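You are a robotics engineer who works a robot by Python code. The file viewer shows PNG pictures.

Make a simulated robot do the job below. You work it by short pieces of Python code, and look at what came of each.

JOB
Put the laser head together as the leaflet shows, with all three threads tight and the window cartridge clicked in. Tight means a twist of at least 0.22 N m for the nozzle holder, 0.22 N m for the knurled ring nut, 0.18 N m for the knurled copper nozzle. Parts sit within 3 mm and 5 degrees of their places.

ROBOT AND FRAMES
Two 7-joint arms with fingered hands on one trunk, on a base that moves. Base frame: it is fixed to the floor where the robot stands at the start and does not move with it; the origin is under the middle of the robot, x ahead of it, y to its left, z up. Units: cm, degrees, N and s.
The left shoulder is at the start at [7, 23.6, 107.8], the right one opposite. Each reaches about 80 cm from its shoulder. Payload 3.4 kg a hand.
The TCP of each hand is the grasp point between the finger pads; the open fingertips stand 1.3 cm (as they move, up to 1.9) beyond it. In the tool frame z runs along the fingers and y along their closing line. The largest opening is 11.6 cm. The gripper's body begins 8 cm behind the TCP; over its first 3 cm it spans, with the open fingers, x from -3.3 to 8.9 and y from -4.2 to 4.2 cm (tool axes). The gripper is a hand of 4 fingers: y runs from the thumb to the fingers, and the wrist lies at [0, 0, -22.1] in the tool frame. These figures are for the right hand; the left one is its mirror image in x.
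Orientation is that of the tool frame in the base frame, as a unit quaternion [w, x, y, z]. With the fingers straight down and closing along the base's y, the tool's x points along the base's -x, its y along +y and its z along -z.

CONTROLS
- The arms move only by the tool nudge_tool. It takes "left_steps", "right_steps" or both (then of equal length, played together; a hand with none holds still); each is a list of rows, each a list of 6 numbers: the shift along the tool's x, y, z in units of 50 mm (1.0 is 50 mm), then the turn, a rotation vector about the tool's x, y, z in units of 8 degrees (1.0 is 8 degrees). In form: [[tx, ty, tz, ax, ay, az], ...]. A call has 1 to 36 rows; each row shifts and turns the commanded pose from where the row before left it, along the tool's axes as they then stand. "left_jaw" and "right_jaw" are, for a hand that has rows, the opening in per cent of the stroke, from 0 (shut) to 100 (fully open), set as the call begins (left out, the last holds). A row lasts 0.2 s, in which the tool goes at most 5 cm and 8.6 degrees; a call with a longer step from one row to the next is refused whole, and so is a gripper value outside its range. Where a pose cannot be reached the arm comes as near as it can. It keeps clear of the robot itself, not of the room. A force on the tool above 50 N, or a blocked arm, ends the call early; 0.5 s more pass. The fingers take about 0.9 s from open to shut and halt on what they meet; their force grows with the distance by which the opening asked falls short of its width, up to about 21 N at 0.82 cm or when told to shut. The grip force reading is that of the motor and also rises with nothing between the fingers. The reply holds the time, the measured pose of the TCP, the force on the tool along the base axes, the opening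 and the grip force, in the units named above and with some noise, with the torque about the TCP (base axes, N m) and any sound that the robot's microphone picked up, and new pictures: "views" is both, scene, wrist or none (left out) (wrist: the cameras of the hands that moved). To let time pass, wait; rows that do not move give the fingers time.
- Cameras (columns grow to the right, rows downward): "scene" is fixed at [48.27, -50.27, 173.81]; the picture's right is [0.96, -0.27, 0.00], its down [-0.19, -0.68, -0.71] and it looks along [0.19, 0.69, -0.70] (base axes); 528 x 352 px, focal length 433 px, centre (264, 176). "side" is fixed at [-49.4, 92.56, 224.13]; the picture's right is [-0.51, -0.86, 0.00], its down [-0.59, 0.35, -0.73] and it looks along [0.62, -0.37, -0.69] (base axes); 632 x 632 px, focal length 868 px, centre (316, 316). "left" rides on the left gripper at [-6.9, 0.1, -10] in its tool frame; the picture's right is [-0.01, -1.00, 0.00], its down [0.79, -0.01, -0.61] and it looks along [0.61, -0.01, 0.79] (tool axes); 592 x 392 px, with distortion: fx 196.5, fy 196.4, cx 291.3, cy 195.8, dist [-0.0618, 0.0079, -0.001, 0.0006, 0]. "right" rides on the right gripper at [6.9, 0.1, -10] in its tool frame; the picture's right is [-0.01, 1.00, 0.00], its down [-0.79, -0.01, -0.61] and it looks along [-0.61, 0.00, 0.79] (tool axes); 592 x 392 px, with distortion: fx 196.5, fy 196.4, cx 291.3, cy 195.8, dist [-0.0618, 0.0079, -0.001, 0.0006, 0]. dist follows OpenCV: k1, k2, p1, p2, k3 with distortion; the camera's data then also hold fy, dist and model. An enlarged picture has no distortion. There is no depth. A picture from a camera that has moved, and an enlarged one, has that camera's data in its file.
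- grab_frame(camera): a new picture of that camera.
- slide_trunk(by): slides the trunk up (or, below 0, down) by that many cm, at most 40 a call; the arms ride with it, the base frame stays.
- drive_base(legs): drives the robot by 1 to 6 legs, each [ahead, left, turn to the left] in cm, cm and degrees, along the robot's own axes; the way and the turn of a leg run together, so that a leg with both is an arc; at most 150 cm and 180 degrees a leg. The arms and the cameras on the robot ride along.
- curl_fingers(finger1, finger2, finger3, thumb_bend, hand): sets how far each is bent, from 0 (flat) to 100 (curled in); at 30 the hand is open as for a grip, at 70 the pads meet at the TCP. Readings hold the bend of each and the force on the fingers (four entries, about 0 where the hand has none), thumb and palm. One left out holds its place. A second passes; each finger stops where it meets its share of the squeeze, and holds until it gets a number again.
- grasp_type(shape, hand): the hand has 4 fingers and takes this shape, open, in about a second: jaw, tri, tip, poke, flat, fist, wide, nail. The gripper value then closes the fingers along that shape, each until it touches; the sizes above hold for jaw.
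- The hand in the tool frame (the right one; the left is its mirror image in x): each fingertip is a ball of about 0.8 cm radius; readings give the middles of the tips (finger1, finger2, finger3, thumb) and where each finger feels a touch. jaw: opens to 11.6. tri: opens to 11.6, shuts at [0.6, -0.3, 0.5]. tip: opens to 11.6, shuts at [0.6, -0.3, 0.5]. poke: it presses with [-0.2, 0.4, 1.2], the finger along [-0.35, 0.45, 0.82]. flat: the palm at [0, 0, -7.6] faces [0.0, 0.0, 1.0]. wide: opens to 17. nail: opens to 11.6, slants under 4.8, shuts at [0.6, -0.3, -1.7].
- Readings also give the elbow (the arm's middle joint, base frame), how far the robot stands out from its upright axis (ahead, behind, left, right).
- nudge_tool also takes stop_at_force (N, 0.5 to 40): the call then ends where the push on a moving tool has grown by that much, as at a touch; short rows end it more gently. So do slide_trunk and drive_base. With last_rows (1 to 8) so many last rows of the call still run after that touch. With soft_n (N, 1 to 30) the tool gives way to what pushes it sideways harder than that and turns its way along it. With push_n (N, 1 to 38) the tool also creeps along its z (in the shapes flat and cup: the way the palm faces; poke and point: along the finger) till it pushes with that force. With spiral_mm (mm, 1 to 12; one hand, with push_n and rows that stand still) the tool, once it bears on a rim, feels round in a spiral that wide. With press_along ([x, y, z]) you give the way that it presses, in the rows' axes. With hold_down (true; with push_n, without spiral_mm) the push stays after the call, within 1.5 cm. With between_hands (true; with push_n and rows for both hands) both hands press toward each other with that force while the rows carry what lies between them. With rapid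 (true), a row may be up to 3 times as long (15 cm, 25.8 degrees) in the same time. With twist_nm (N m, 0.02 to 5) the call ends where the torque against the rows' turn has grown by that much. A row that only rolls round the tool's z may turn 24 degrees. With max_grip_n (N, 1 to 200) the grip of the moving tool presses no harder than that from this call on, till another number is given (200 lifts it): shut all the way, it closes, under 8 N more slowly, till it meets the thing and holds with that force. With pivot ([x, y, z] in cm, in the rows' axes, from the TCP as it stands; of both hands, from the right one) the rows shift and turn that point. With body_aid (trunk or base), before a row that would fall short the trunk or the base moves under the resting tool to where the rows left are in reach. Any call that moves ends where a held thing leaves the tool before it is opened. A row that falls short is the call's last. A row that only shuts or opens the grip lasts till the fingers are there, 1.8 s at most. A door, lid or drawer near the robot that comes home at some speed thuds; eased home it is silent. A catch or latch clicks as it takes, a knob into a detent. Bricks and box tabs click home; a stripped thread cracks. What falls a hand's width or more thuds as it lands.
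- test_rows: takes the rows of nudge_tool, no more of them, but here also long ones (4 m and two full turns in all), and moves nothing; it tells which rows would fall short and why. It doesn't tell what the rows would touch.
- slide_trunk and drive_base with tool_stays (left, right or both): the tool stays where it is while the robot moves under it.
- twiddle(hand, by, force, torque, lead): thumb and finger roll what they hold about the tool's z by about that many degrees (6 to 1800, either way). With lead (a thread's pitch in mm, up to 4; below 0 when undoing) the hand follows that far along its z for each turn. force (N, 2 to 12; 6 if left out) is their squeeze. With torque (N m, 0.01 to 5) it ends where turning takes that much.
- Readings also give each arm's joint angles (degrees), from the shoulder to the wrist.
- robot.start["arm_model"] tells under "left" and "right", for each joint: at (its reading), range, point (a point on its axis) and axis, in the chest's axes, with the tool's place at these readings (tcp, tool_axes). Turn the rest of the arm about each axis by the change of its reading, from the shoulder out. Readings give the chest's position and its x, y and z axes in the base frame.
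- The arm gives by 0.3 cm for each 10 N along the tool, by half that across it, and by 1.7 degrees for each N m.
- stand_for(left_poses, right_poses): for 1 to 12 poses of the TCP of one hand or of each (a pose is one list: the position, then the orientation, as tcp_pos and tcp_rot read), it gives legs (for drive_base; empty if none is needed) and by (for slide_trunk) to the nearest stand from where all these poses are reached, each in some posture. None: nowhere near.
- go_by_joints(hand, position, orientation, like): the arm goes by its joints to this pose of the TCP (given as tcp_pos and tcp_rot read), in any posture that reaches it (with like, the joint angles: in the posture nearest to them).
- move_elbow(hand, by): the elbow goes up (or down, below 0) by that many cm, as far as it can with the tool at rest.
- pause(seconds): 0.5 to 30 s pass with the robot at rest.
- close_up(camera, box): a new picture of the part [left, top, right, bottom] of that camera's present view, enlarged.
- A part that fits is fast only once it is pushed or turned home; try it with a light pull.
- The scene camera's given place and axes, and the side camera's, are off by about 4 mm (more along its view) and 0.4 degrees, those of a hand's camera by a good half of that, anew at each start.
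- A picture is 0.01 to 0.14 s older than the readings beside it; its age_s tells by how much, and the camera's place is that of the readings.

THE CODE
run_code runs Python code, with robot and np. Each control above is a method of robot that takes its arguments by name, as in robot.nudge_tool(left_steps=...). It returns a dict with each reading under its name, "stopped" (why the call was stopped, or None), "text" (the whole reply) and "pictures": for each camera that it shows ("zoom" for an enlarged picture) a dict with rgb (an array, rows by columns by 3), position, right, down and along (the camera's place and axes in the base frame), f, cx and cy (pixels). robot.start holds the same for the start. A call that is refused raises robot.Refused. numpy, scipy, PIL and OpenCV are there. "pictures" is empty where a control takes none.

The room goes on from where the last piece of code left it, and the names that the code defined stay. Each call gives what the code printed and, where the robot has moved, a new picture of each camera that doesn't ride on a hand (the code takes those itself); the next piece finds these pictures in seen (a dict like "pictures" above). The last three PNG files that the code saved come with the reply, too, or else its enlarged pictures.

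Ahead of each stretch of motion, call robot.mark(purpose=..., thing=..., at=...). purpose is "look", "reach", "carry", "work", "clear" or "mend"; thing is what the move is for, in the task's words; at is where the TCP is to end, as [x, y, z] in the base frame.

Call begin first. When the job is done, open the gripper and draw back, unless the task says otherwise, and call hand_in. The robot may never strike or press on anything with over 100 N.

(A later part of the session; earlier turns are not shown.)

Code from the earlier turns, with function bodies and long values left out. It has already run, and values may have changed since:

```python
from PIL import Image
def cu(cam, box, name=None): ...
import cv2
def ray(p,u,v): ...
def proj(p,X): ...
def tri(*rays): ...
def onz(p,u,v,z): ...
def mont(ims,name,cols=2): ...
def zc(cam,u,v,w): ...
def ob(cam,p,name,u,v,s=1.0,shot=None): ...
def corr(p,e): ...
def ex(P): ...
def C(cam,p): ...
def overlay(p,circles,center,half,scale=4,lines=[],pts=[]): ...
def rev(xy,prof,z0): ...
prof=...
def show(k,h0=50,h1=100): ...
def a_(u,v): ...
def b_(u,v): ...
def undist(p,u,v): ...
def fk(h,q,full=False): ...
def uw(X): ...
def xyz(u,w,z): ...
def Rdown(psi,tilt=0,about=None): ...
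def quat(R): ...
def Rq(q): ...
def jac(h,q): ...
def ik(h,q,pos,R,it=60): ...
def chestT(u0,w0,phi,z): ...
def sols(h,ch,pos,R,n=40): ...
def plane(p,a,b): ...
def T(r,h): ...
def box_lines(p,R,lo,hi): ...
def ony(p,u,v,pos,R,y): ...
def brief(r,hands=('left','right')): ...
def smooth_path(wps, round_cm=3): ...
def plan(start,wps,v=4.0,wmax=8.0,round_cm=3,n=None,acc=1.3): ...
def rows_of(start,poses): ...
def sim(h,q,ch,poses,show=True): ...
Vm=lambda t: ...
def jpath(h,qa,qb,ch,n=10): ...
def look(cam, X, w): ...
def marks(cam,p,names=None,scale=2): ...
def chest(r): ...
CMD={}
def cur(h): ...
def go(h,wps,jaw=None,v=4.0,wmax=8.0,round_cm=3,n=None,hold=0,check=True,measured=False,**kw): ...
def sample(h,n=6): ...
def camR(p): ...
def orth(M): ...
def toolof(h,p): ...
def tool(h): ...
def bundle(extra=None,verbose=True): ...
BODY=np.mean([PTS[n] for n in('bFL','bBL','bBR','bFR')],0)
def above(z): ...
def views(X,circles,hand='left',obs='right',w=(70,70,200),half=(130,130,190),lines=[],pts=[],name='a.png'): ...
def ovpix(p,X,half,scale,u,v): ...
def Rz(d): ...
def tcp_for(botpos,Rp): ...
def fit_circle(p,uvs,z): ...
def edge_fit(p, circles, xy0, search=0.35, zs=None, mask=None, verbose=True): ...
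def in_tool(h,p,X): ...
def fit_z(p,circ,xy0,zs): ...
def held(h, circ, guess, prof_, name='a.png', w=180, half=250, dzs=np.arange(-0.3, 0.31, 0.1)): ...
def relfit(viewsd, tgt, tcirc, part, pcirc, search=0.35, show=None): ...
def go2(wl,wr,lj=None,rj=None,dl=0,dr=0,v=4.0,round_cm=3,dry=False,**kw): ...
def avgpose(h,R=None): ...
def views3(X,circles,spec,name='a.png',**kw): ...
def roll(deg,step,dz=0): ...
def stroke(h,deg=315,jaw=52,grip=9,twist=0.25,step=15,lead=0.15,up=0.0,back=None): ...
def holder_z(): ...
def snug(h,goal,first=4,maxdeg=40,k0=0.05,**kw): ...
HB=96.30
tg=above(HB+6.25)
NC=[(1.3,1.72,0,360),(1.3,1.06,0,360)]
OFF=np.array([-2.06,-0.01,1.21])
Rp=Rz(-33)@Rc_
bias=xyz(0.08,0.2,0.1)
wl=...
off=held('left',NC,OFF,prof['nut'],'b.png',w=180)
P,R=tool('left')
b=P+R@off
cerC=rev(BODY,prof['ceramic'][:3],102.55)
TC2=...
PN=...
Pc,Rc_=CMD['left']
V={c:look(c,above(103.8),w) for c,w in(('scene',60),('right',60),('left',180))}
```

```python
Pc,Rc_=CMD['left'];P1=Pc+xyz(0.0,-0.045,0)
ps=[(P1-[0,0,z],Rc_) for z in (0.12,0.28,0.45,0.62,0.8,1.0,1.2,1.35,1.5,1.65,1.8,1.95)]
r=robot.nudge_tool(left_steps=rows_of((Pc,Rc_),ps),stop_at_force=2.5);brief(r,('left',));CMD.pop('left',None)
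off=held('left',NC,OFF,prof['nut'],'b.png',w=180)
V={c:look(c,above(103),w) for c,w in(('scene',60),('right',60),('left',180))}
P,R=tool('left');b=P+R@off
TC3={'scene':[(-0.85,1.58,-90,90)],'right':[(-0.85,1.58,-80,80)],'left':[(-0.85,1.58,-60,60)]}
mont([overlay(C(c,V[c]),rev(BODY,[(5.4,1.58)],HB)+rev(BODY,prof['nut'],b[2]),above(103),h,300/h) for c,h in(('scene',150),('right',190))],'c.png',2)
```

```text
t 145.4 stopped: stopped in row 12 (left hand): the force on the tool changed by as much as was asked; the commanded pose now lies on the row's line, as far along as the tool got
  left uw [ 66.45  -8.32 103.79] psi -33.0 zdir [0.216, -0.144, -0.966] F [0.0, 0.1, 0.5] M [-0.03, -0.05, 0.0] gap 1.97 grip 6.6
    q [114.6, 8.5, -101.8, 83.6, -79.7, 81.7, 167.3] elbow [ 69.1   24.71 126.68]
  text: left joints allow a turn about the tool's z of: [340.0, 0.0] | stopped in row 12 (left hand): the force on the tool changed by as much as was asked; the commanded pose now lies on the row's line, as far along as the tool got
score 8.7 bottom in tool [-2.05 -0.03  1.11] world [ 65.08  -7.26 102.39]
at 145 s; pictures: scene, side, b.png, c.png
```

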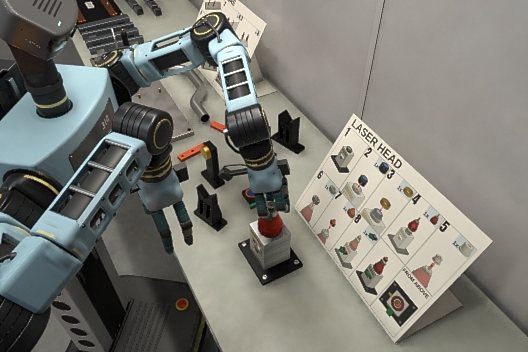

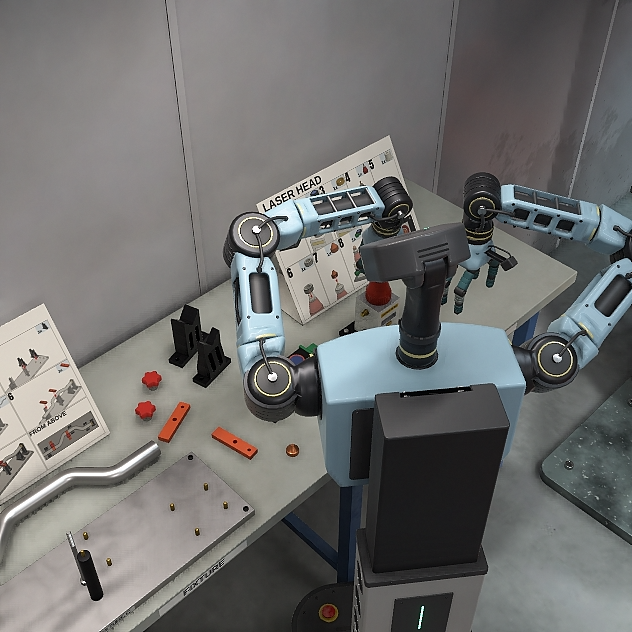

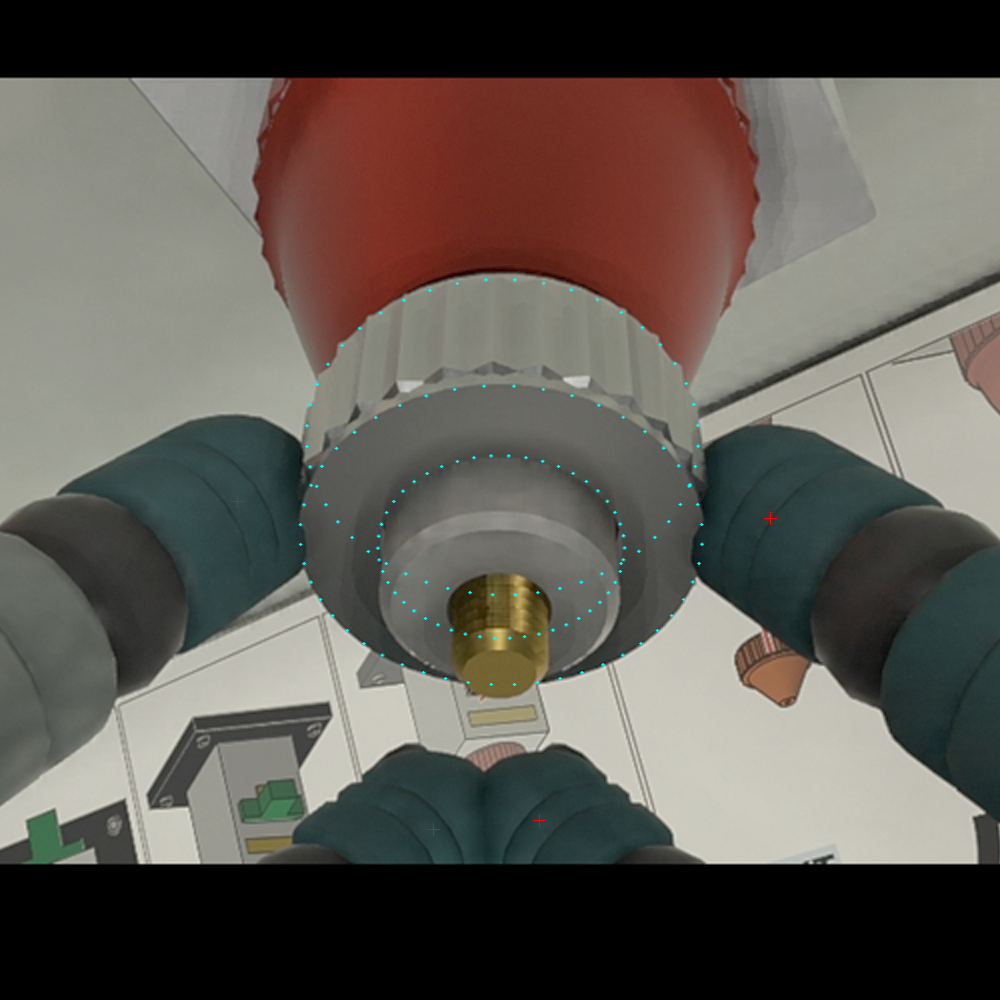

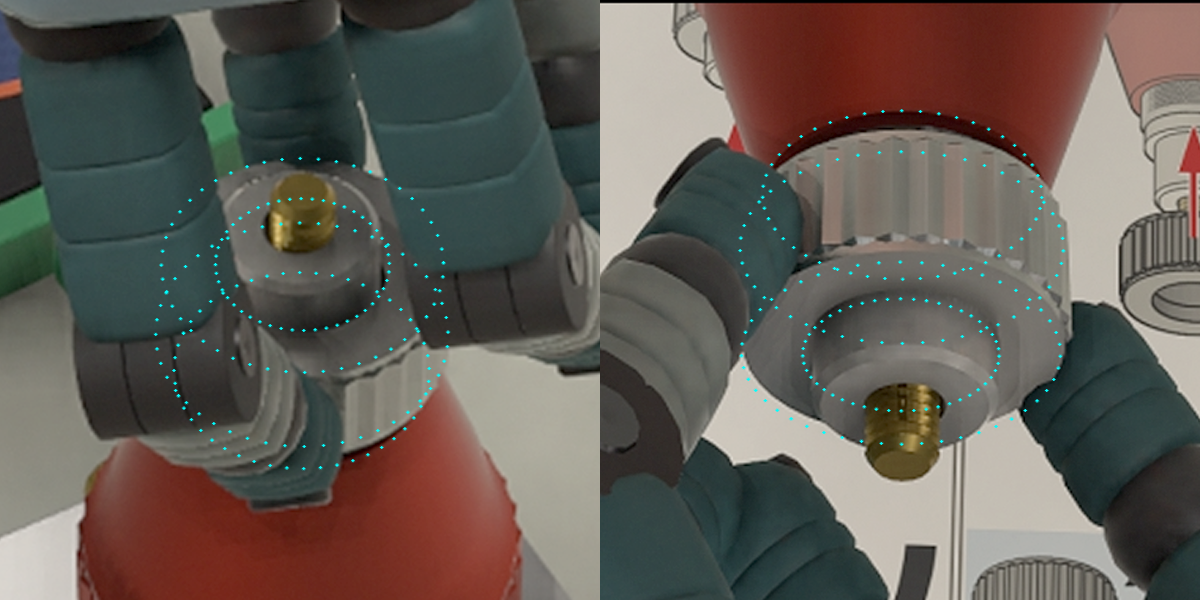

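```python
robot.mark(purpose='work',thing='knurled ring nut',at=above(103.0).tolist())
P,R=avgpose('left');nb=P+R@np.array([-2.05,-0.02,1.17])
Rv=Rdown(-25);ps=plan((P,R),[(nb+[0,0,1.1],Rv)],v=1.0,wmax=6)
r=robot.nudge_tool(left_steps=[[0]*6]+rows_of((P,R),ps),left_jaw=42);brief(r,('left',));CMD['left']=ps[-1]
off=held('left',[(1.3,1.72,-120,120),(1.3,1.04,-60,60),(0,1.85,-50,50)],[0,0,1.1],prof['nut'],'b.png',w=180)
print(r['left_fingertips'],r['left_finger forces'])
P,R=tool('left')
V=views3(above(103),rev(BODY,prof['nut'],102.28),[('scene',70,170),('right',70,190)],'c.png',pts=[P+R@np.array(t) for t in r['left_fingertips']])
```

```text
t 147.8 stopped: None
  left uw [ 65.12  -7.41 103.4 ] psi -25.3 zdir [0.004, -0.001, -1.0] F [-0.6, -0.5, -0.1] M [-0.03, 0.0, -0.01] gap 4.83 grip 0.1
    q [110.2, 5.7, -99.3, 72.1, -68.8, 89.5, 166.6] elbow [ 68.44  23.16 124.93]
  text: left joints allow a turn about the tool's z of: [340.0, -10.0]
score 8.3 bottom in tool [ 0.   -0.01  0.9 ] world [ 65.17  -7.31 102.54]
[[-1.94, 3.29, 0.48], [1.95, 3.18, 0.51], [1.92, -3.16, 0.53], [-1.83, -3.19, 0.47]] [0.1, 0.1, 0.0, 0.0, 0.0, 0.0]
at 148 s; pictures: scene, side, b.png, c.png
```

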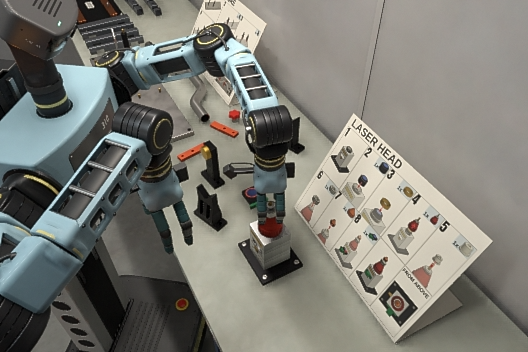

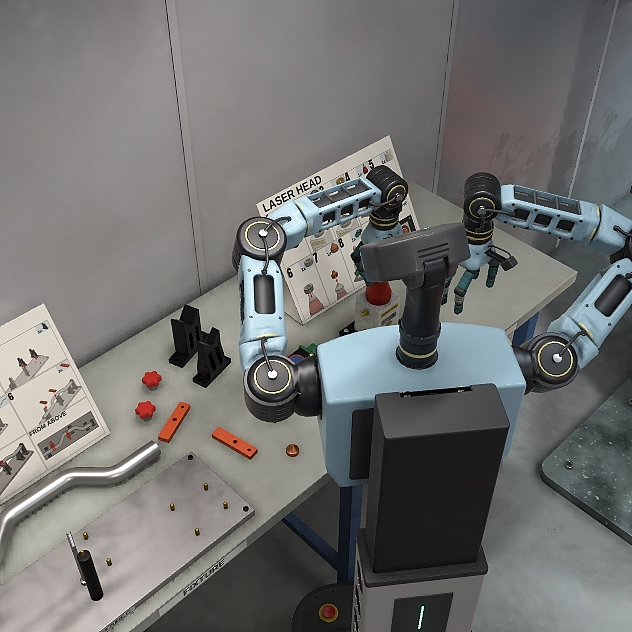

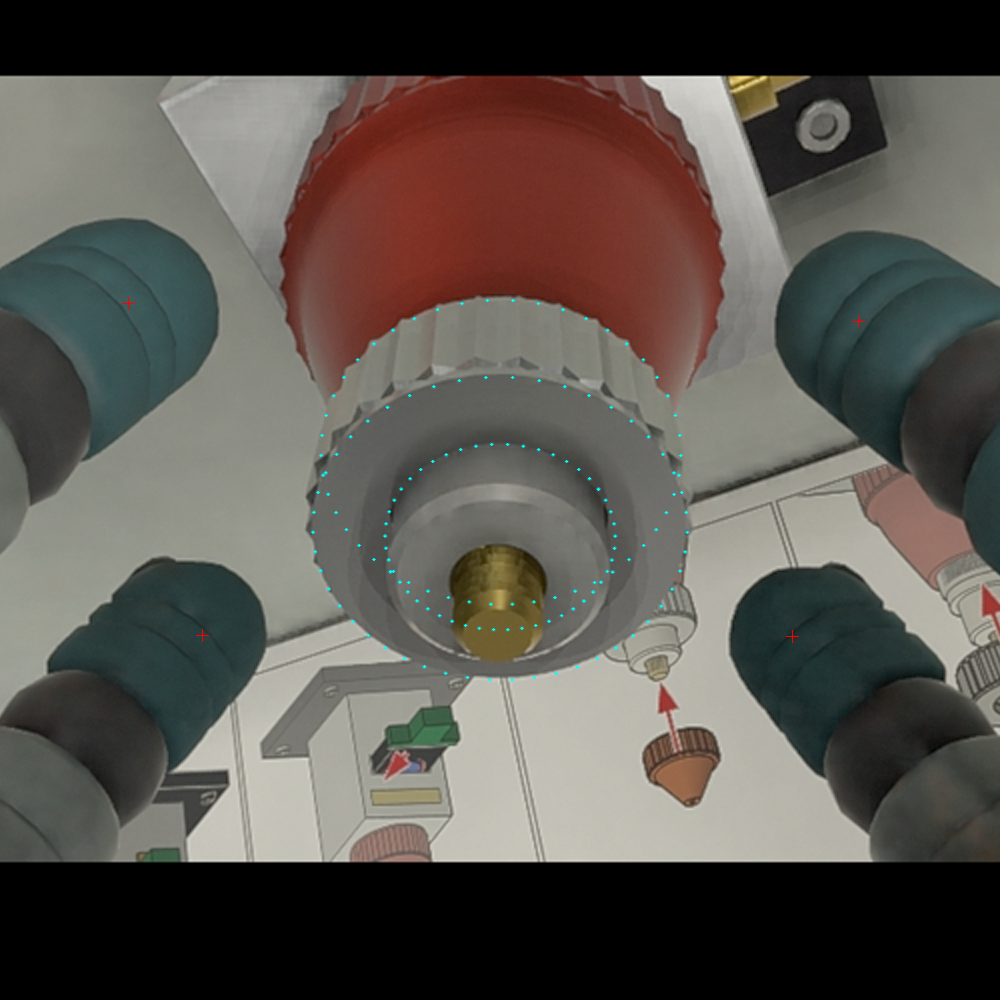

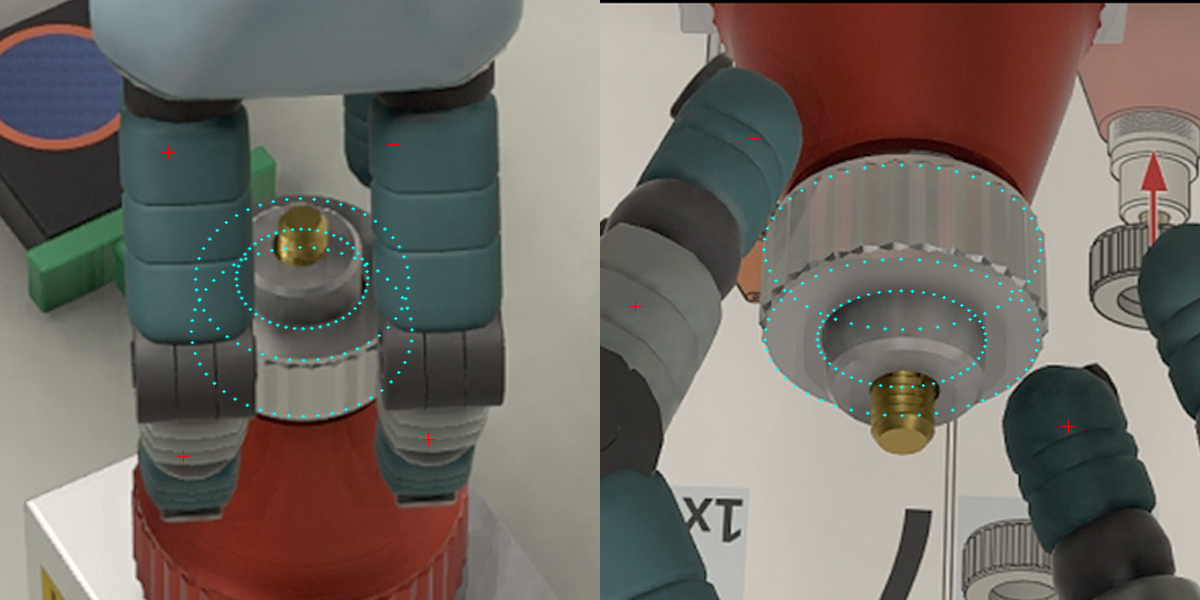

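```python
def nut_z():
    p=look('right',above(103),60);q=C('right',p)
    t=edge_fit(q,[(HB+8.6,0.3,0,360)],BODY,.25,verbose=False)
    best=None
    g=cv2.GaussianBlur(p['rgb'].astype(np.float32),(0,0),1.0);red=g[...,0]-g[...,1];az=np.arctan2(q['position'][1]-BODY[1],q['position'][0]-BODY[0])
    Image.fromarray(overlay(q,rev(BODY,prof['nut'],102.28),above(103),190,2)).save('b.png')
    return p
r=robot.nudge_tool(left_steps=[[0.15/5,0,0,0,0,0]]+[[0]*6]*9,left_jaw=0,max_grip_n=6);brief(r,('left',));print(r['left_fingertips'],r['left_finger forces'])
N0=nut_z();Image.open('b.png').save('a.png')
if min(r['left_finger forces'][:3])>2:
    r=robot.nudge_tool(left_steps=roll(320,16),push_n=3,twist_nm=0.14);brief(r,('left',));CMD.pop('left',None);print(r['left_fingertips'],r['left_finger forces'])
    N1=nut_z()
```

```text
t 149.9 stopped: None
  left uw [ 65.22  -7.45 103.4 ] psi -25.3 zdir [0.004, 0.001, -1.0] F [-0.6, -0.7, 0.2] M [0.03, 0.0, 0.02] gap 1.53 grip 4.0
    q [110.1, 5.6, -99.4, 71.8, -68.9, 89.5, 166.4] elbow [ 68.44  23.16 124.93]
  text: left joints allow a turn about the tool's z of: [340.0, -10.0]
[[-1.91, 1.46, 0.43], [1.91, 1.47, 0.36], [1.85, -1.5, 0.55], [-1.92, -1.42, 0.38]] [4.7, 3.0, 3.8, 0.0, 3.0, 0.0]
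t 154.6 stopped: None
  left uw [ 65.29  -7.56 102.95] psi 14.5 zdir [0.0, 0.0, -1.0] F [1.3, 0.0, 2.2] M [0.02, 0.04, 0.04] gap 1.47 grip 6.0
    q [98.3, 5.9, -83.5, 71.8, -84.6, 99.5, -151.4] elbow [ 69.34  22.52 120.03]
  text: left joints allow a turn about the tool's z of: [20.0, -330.0]
[[-1.94, 1.42, 0.31], [1.88, 1.41, 0.39], [1.86, -1.41, 0.41], [-1.92, -1.24, 0.29]] [7.1, 6.1, 6.5, 0.1, 5.3, 0.1]
at 155 s; pictures: scene, side, a.png, b.png
```

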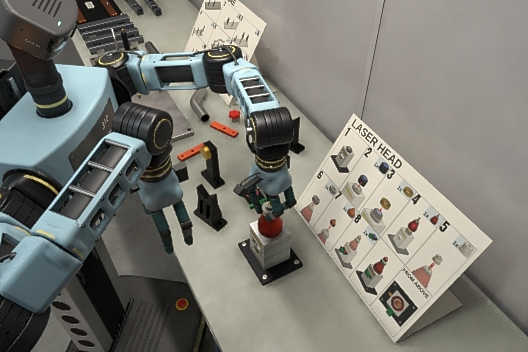

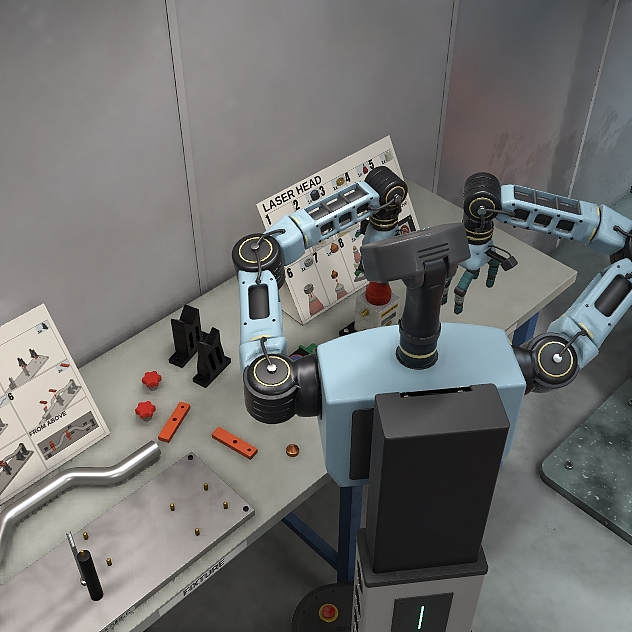

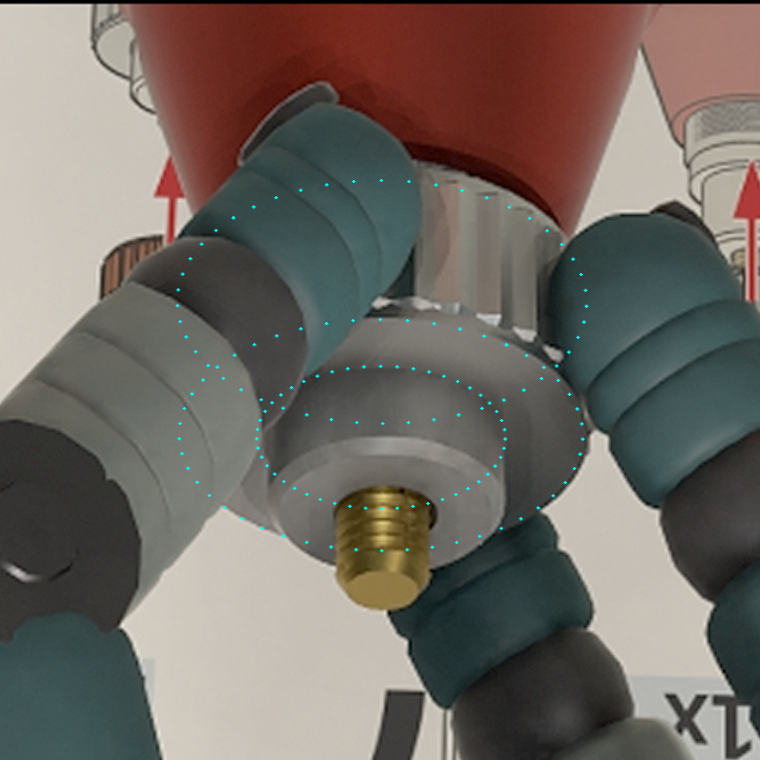

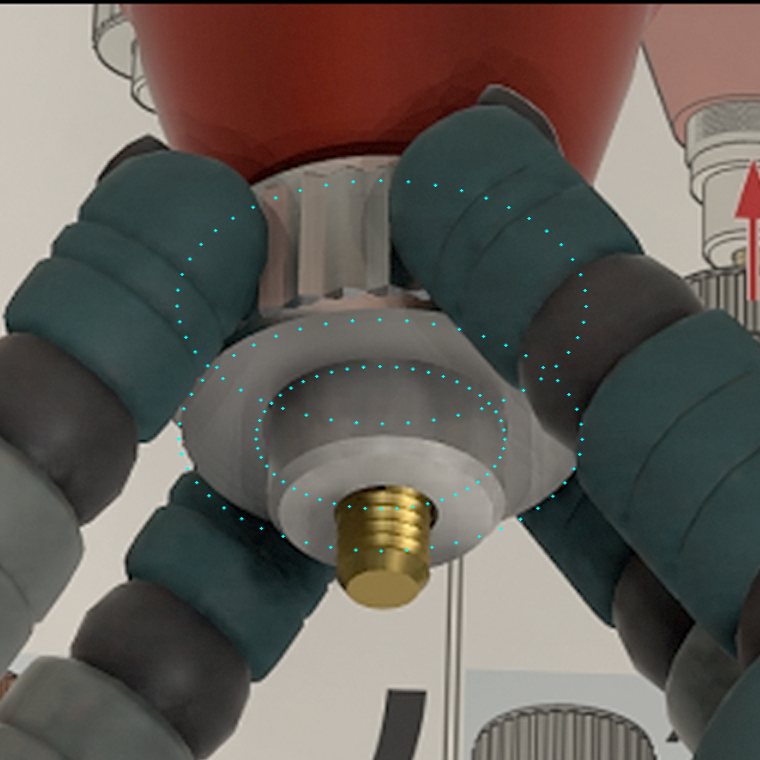

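```python
def back_stroke(h,deg,jaw,up):
    r=robot.nudge_tool(**{h+'_steps':[[0]*6]+roll(-deg,23,-up),h+'_jaw':jaw});brief(r,(h,));CMD.pop(h,None);return r
r=back_stroke('left',318,33,0.15)
off=held('left',[(1.3,1.72,-120,120),(1.3,1.04,-60,60),(0,1.85,-50,50)],[0,0,1.0],prof['nut'],'a.png',w=180)
N1=nut_z()
```

```text
t 158.8 stopped: None
  left uw [ 65.29  -7.52 102.94] psi -27.2 zdir [0.002, 0.006, -1.0] F [0.2, 0.6, 1.2] M [-0.01, -0.03, 0.0] gap 3.93 grip 0.0
    q [107.4, 5.8, -96.4, 71.7, -72.3, 91.4, 164.9] elbow [ 68.89  23.03 123.77]
  text: left joints allow a turn about the tool's z of: [330.0, -10.0]
score 7.9 bottom in tool [-0.09  0.05  0.8 ] world [ 65.09  -7.41 102.26]
at 159 s; pictures: scene, side, a.png, b.png
```

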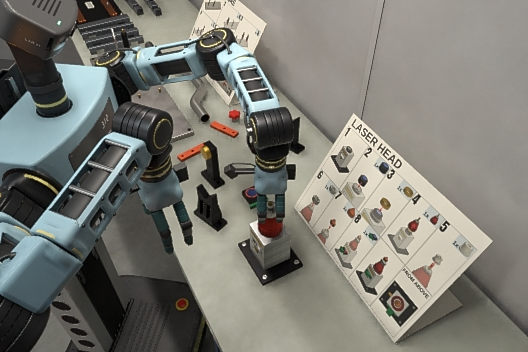

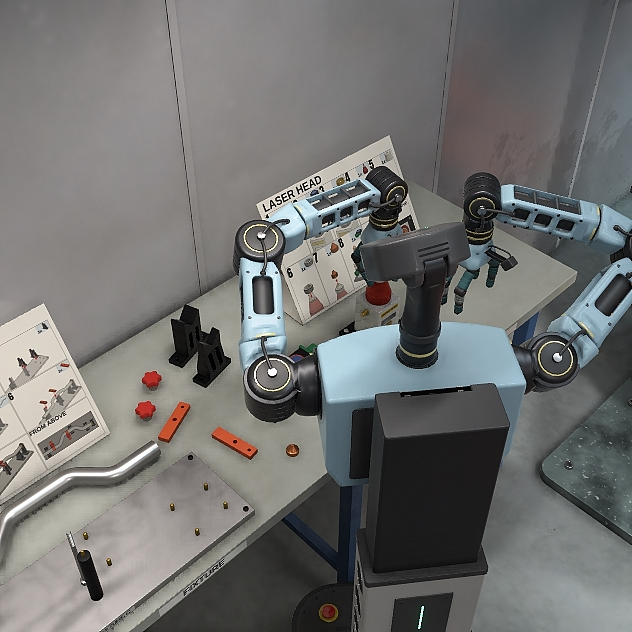

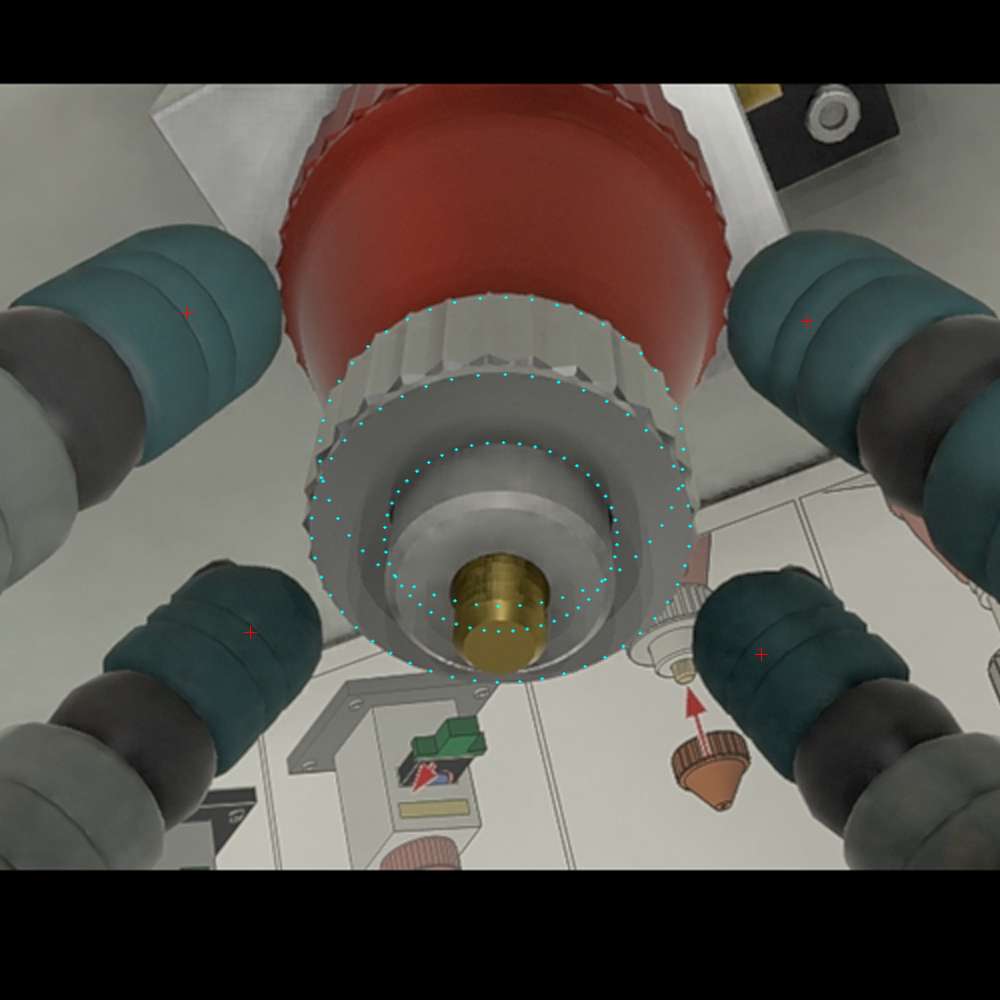

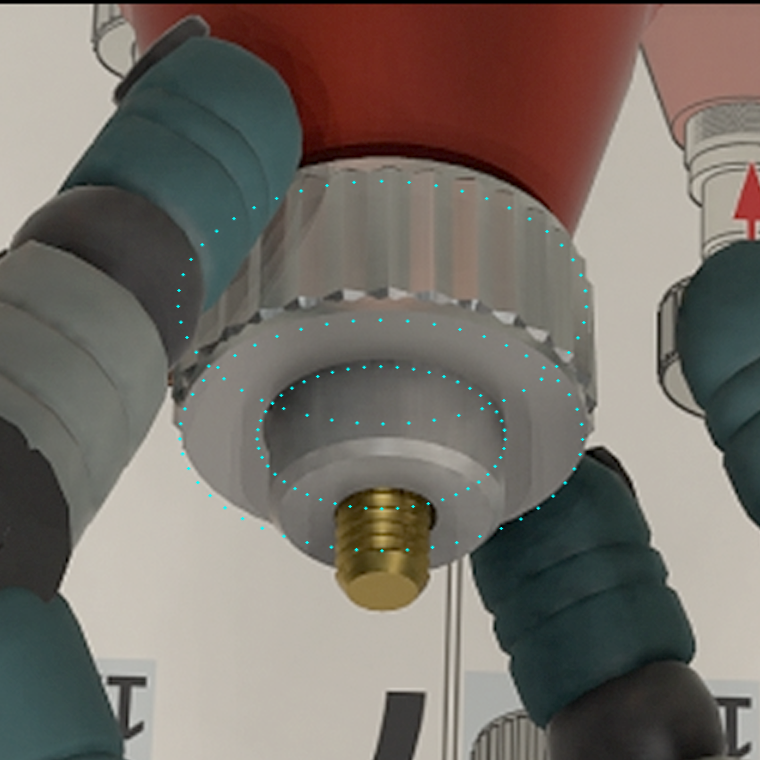

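```python
def fwd_stroke(h,deg,grip,twist,step,lead,pre=(0,0,0),wait=3):
    rows=[[pre[0]/5,pre[1]/5,pre[2]/5,0,0,0]]+[[0]*6]*wait+roll(deg,step,lead*deg/360)
    r=robot.nudge_tool(**{h+'_steps':rows,h+'_jaw':0},twist_nm=twist,max_grip_n=grip);brief(r,(h,));CMD.pop(h,None)
    print('   ',r[h+'_fingertips'],r[h+'_finger forces']);return r
r=fwd_stroke('left',318,8,0.14,14,0.1,pre=(0,0.03,-0.1))
N2=nut_z();Image.open('b.png').save('a.png')
if not r['stopped']:
    r=back_stroke('left',318,33,0.0)
    N2=nut_z()
```

```text
t 164.8 stopped: None
  left uw [ 65.27  -7.58 102.98] psi 14.5 zdir [0.002, 0.002, -1.0] F [0.6, 0.0, 0.1] M [0.0, 0.03, 0.01] gap 1.22 grip 7.6
    q [97.7, 5.8, -82.8, 71.9, -85.3, 100.0, -151.4] elbow [ 69.44  22.73 120.02]
  text: left joints allow a turn about the tool's z of: [20.0, -330.0]
    [[-1.94, 1.44, 0.36], [1.95, 1.35, 0.34], [1.88, -1.44, 0.36], [-1.88, -1.18, 0.46]] [7.4, 10.2, 8.9, 0.0, 11.2, 0.0]
t 169.2 stopped: None
  left uw [ 65.31  -7.44 103.15] psi -27.5 zdir [0.0, 0.0, -1.0] F [-1.1, 1.1, -0.2] M [0.0, 0.01, 0.06] gap 3.89 grip 0.0
    q [107.2, 5.9, -95.5, 71.7, -72.7, 92.0, 164.9] elbow [ 68.67  23.13 123.56]
  text: left joints allow a turn about the tool's z of: [330.0, -10.0]
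at 169 s; pictures: scene, side, a.png, b.png
```

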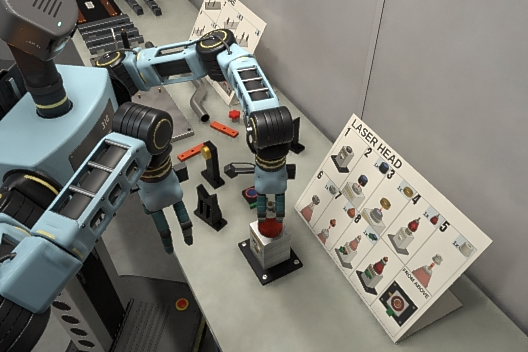

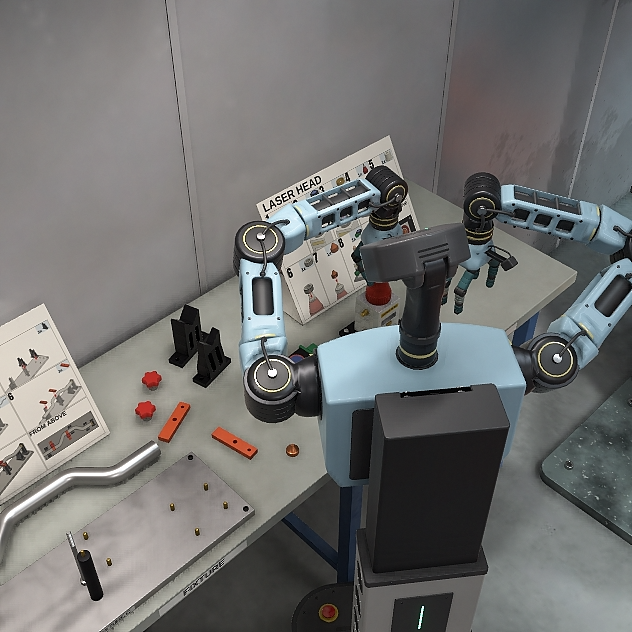

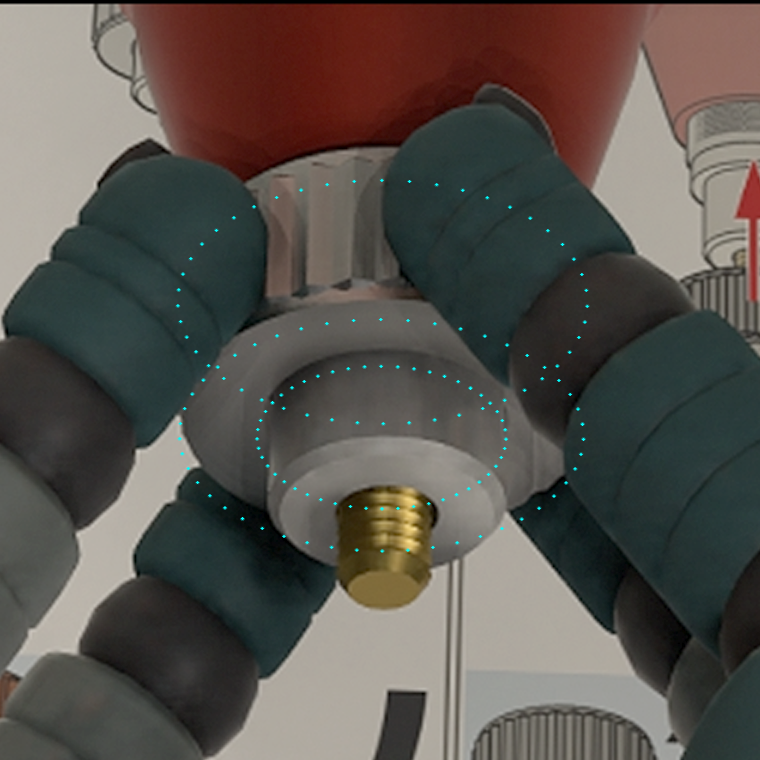

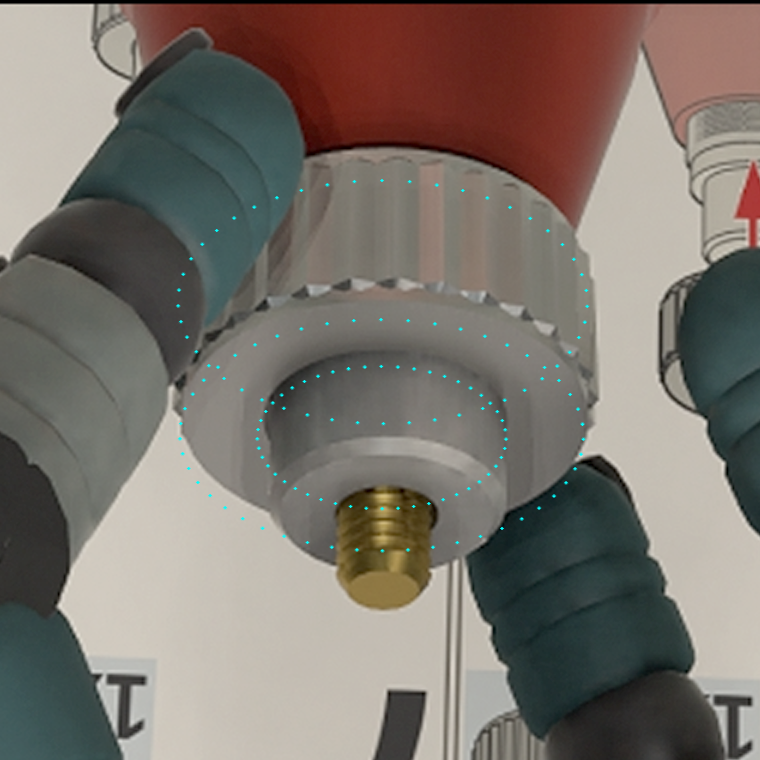

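```python
r=fwd_stroke('left',318,8,0.14,12,0.1,pre=(0,0,0.05))
N3=nut_z()
```

```text
t 177.8 stopped: None
  left uw [ 65.18  -7.44 103.11] psi 14.6 zdir [0.004, 0.002, -1.0] F [1.4, 0.4, -0.2] M [0.05, 0.01, 0.03] gap 1.37 grip 7.7
    q [97.8, 5.7, -82.5, 71.8, -85.3, 100.4, -151.1] elbow [ 69.7   22.64 119.71]
  text: left joints allow a turn about the tool's z of: [20.0, -330.0]
    [[-1.77, 1.41, 0.29], [1.86, 1.37, 0.36], [1.92, -1.47, 0.37], [-1.92, -1.35, 0.47]] [6.3, 9.6, 7.9, 0.0, 10.2, 0.0]
at 178 s; pictures: scene, side, b.png
```

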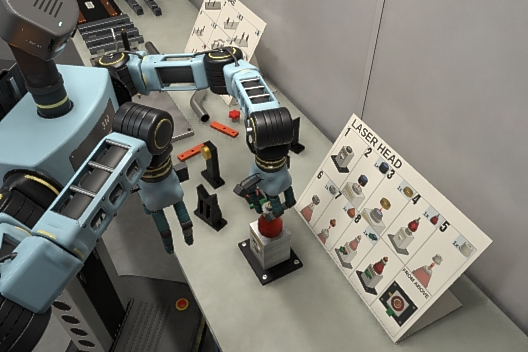

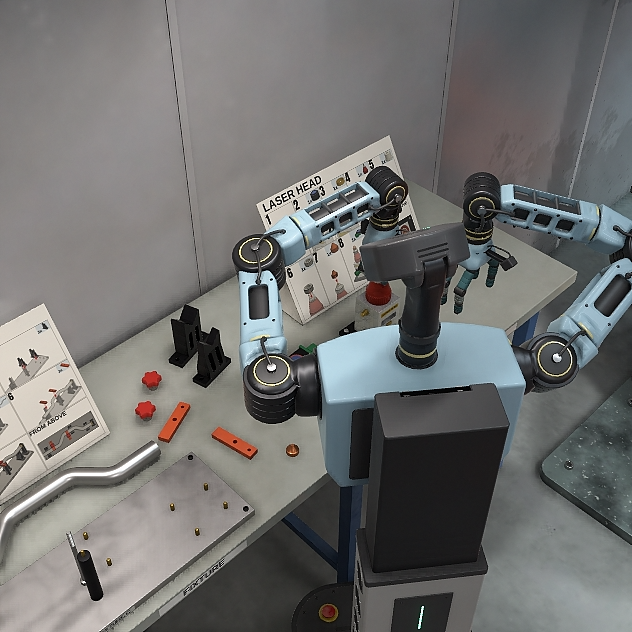

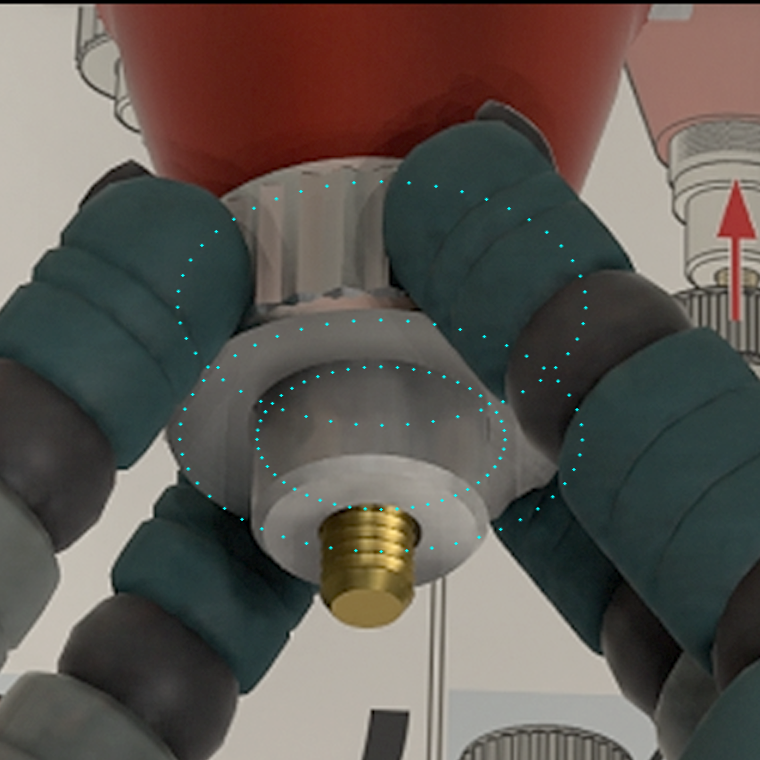

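```python
r=back_stroke('left',318,33,0.0)
rows=[[0,0,0.05/5,0,0,0]]+[[0]*6]*2+roll(91,13,0.025)+roll(130,5,0.03)
r=robot.nudge_tool(left_steps=rows,left_jaw=0,twist_nm=0.16,max_grip_n=8);brief(r,('left',));CMD.pop('left',None)
print(r['left_fingertips'],r['left_finger forces'])
N4=nut_z()
```

```text
t 182.2 stopped: None
  left uw [ 65.18  -7.53 103.27] psi -27.6 zdir [-0.001, -0.002, -1.0] F [0.5, 0.6, 0.4] M [0.0, -0.03, 0.0] gap 3.86 grip 0.1
    q [106.7, 6.0, -94.7, 71.9, -73.4, 92.3, 165.0] elbow [ 68.88  22.92 123.42]
  text: left joints allow a turn about the tool's z of: [330.0, -10.0]
t 189.8 stopped: stopped in row 23 (left hand): the torque grew by the amount asked; the commanded pose is now the measured one
  left uw [ 65.25  -7.51 103.07] psi -178.9 zdir [0.0, 0.0, -1.0] F [-0.4, 0.6, 0.2] M [0.03, 0.0, 0.1] gap 1.11 grip 7.6
    q [100.9, 6.2, -87.0, 71.9, -81.0, 97.3, 14.8] elbow [ 69.46  22.44 121.03]
  text: left joints allow a turn about the tool's z of: [180.0, -160.0] | stopped in row 23 (left hand): the torque grew by the amount asked; the commanded pose is now the measured one
[[-1.88, 1.18, 0.58], [1.88, 1.29, 0.47], [1.91, -1.47, 0.41], [-2.0, -1.14, 0.43]] [8.3, 11.5, 7.8, 0.0, 11.2, 0.1]
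at 190 s; pictures: scene, side, b.png
```

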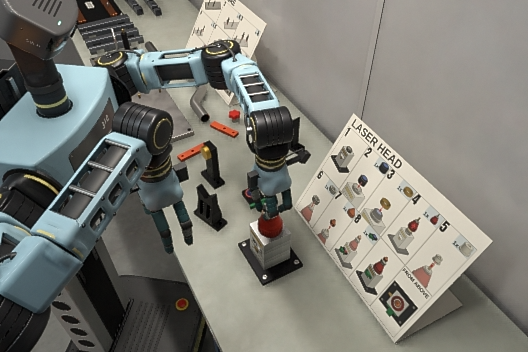

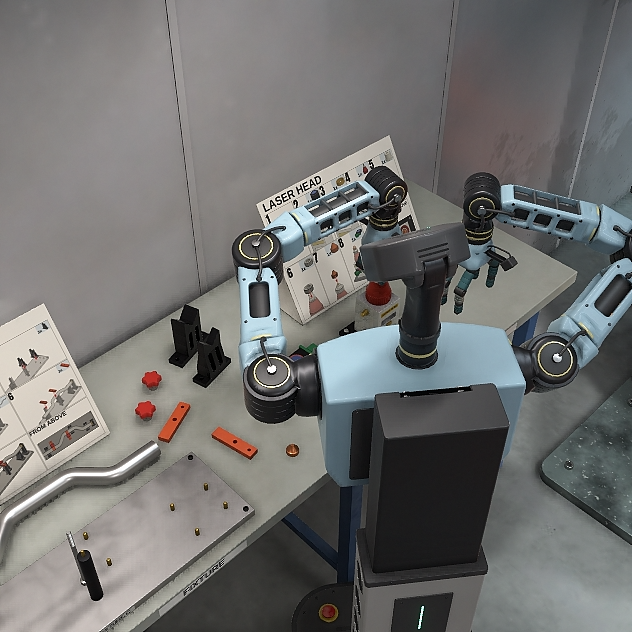

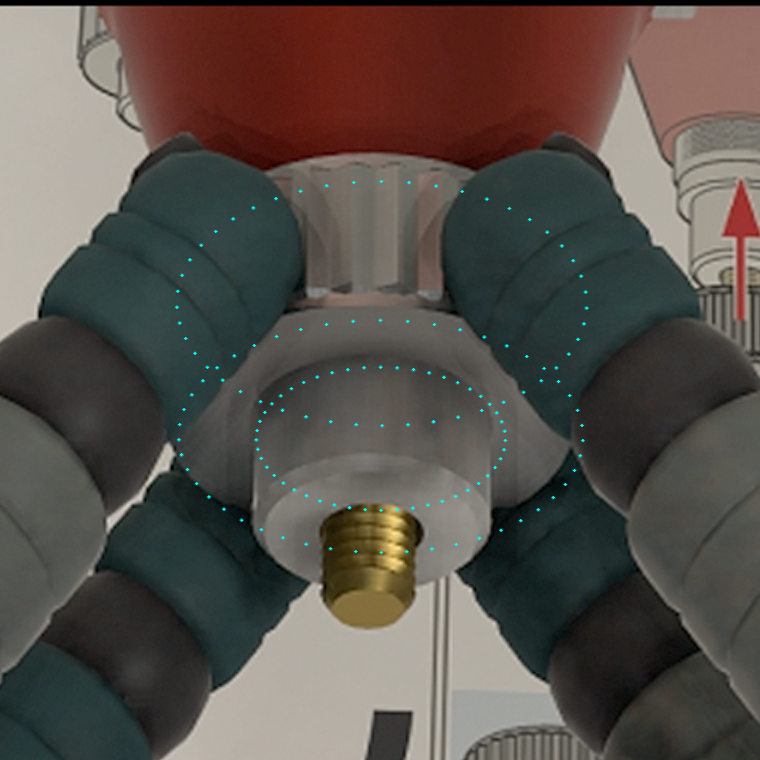

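```python
r=snug('left',0.32,first=2.5,k0=0.1,maxdeg=25);brief(r,('left',));print(r['left_fingertips'])
```

```text
2.5 Mz 0.17 F [-0.8, 3.5, 0.3] j7 12.2 [8.3, 13.3, 6.5, 0.1, 12.3, 0.0] None []
6.7 Mz 0.2 F [0.6, 2.3, 0.6] j7 8.1 [8.5, 13.6, 6.3, 0.0, 12.7, 0.1] None []
10.2 Mz 0.2 F [-0.2, 3.4, 0.5] j7 4.8 [7.9, 13.9, 6.5, 0.0, 12.9, 0.0] None []
13.7 Mz 0.22 F [-0.4, 3.1, -0.1] j7 1.3 [8.1, 14.3, 6.1, 0.0, 12.9, 0.0] None []
16.8 Mz 0.19 F [-0.5, 2.1, -0.3] j7 -1.8 [7.5, 14.6, 6.6, 0.0, 13.6, 0.0] None []
20.5 Mz 0.22 F [-0.3, 2.0, -0.3] j7 -5.4 [7.8, 15.1, 6.4, 0.1, 13.9, 0.0] None []
23.5 Mz 0.3 F [-0.9, 3.5, 0.1] j7 -8.2 [8.1, 16.0, 6.1, 0.0, 13.8, 0.1] None []
24.5 Mz 0.24 F [-0.8, 2.4, 0.2] j7 -9.3 [8.0, 16.2, 6.1, 0.1, 13.9, 0.0] None []
27.0 Mz 0.24 F [-0.5, 4.0, 0.1] j7 -11.8 [8.2, 16.7, 6.0, 0.0, 14.1, 0.0] None []
t 195.8 stopped: None
  left uw [ 65.26  -7.5  103.06] psi 154.4 zdir [0.003, 0.003, -1.0] F [-0.5, 4.0, 0.1] M [-0.01, -0.01, 0.24] gap 1.06 grip 8.1
    q [100.2, 6.0, -86.1, 71.9, -82.1, 98.0, -11.8] elbow [ 69.15  22.55 120.96]
  text: left joints allow a turn about the tool's z of: [160.0, -190.0]
[[-1.91, 1.32, 0.54], [1.88, 1.19, 0.42], [1.93, -1.37, 0.47], [-2.0, -1.14, 0.43]]
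at 196 s; pictures: scene, side
```

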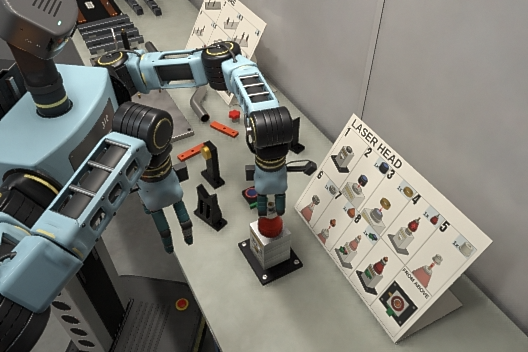

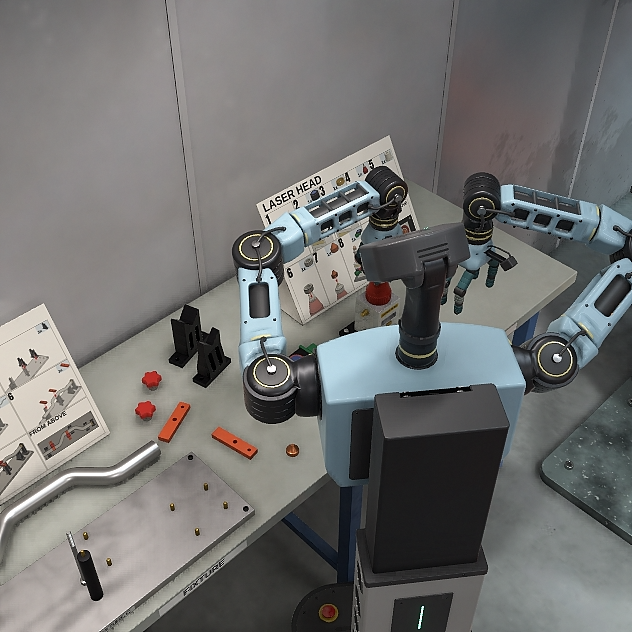

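```python
k0=cu('left',[241,115,341,181]);k0r=look('right',above(103),45)
r=robot.nudge_tool(left_steps=roll(5,2.5)+[[0]*6]*2);brief(r,('left',));print(r['left_finger forces'])
k1=cu('left',[241,115,341,181]);k1r=look('right',above(103),45)
mont([k0['rgb'],k0r['rgb'],k1['rgb'],k1r['rgb']],'a.png',2)
```

```text
t 196.6 stopped: None
  left uw [ 65.27  -7.49 103.06] psi 149.5 zdir [0.002, 0.006, -1.0] F [-0.5, 3.1, 0.0] M [0.0, 0.0, 0.29] gap 1.06 grip 8.3
    q [100.1, 5.9, -86.0, 71.6, -82.2, 98.2, -16.8] elbow [ 69.47  22.43 120.69]
  text: left joints allow a turn about the tool's z of: [150.0, -190.0]
[8.0, 17.1, 6.3, 0.0, 14.6, 0.0]
at 197 s; pictures: scene, side, a.png
```

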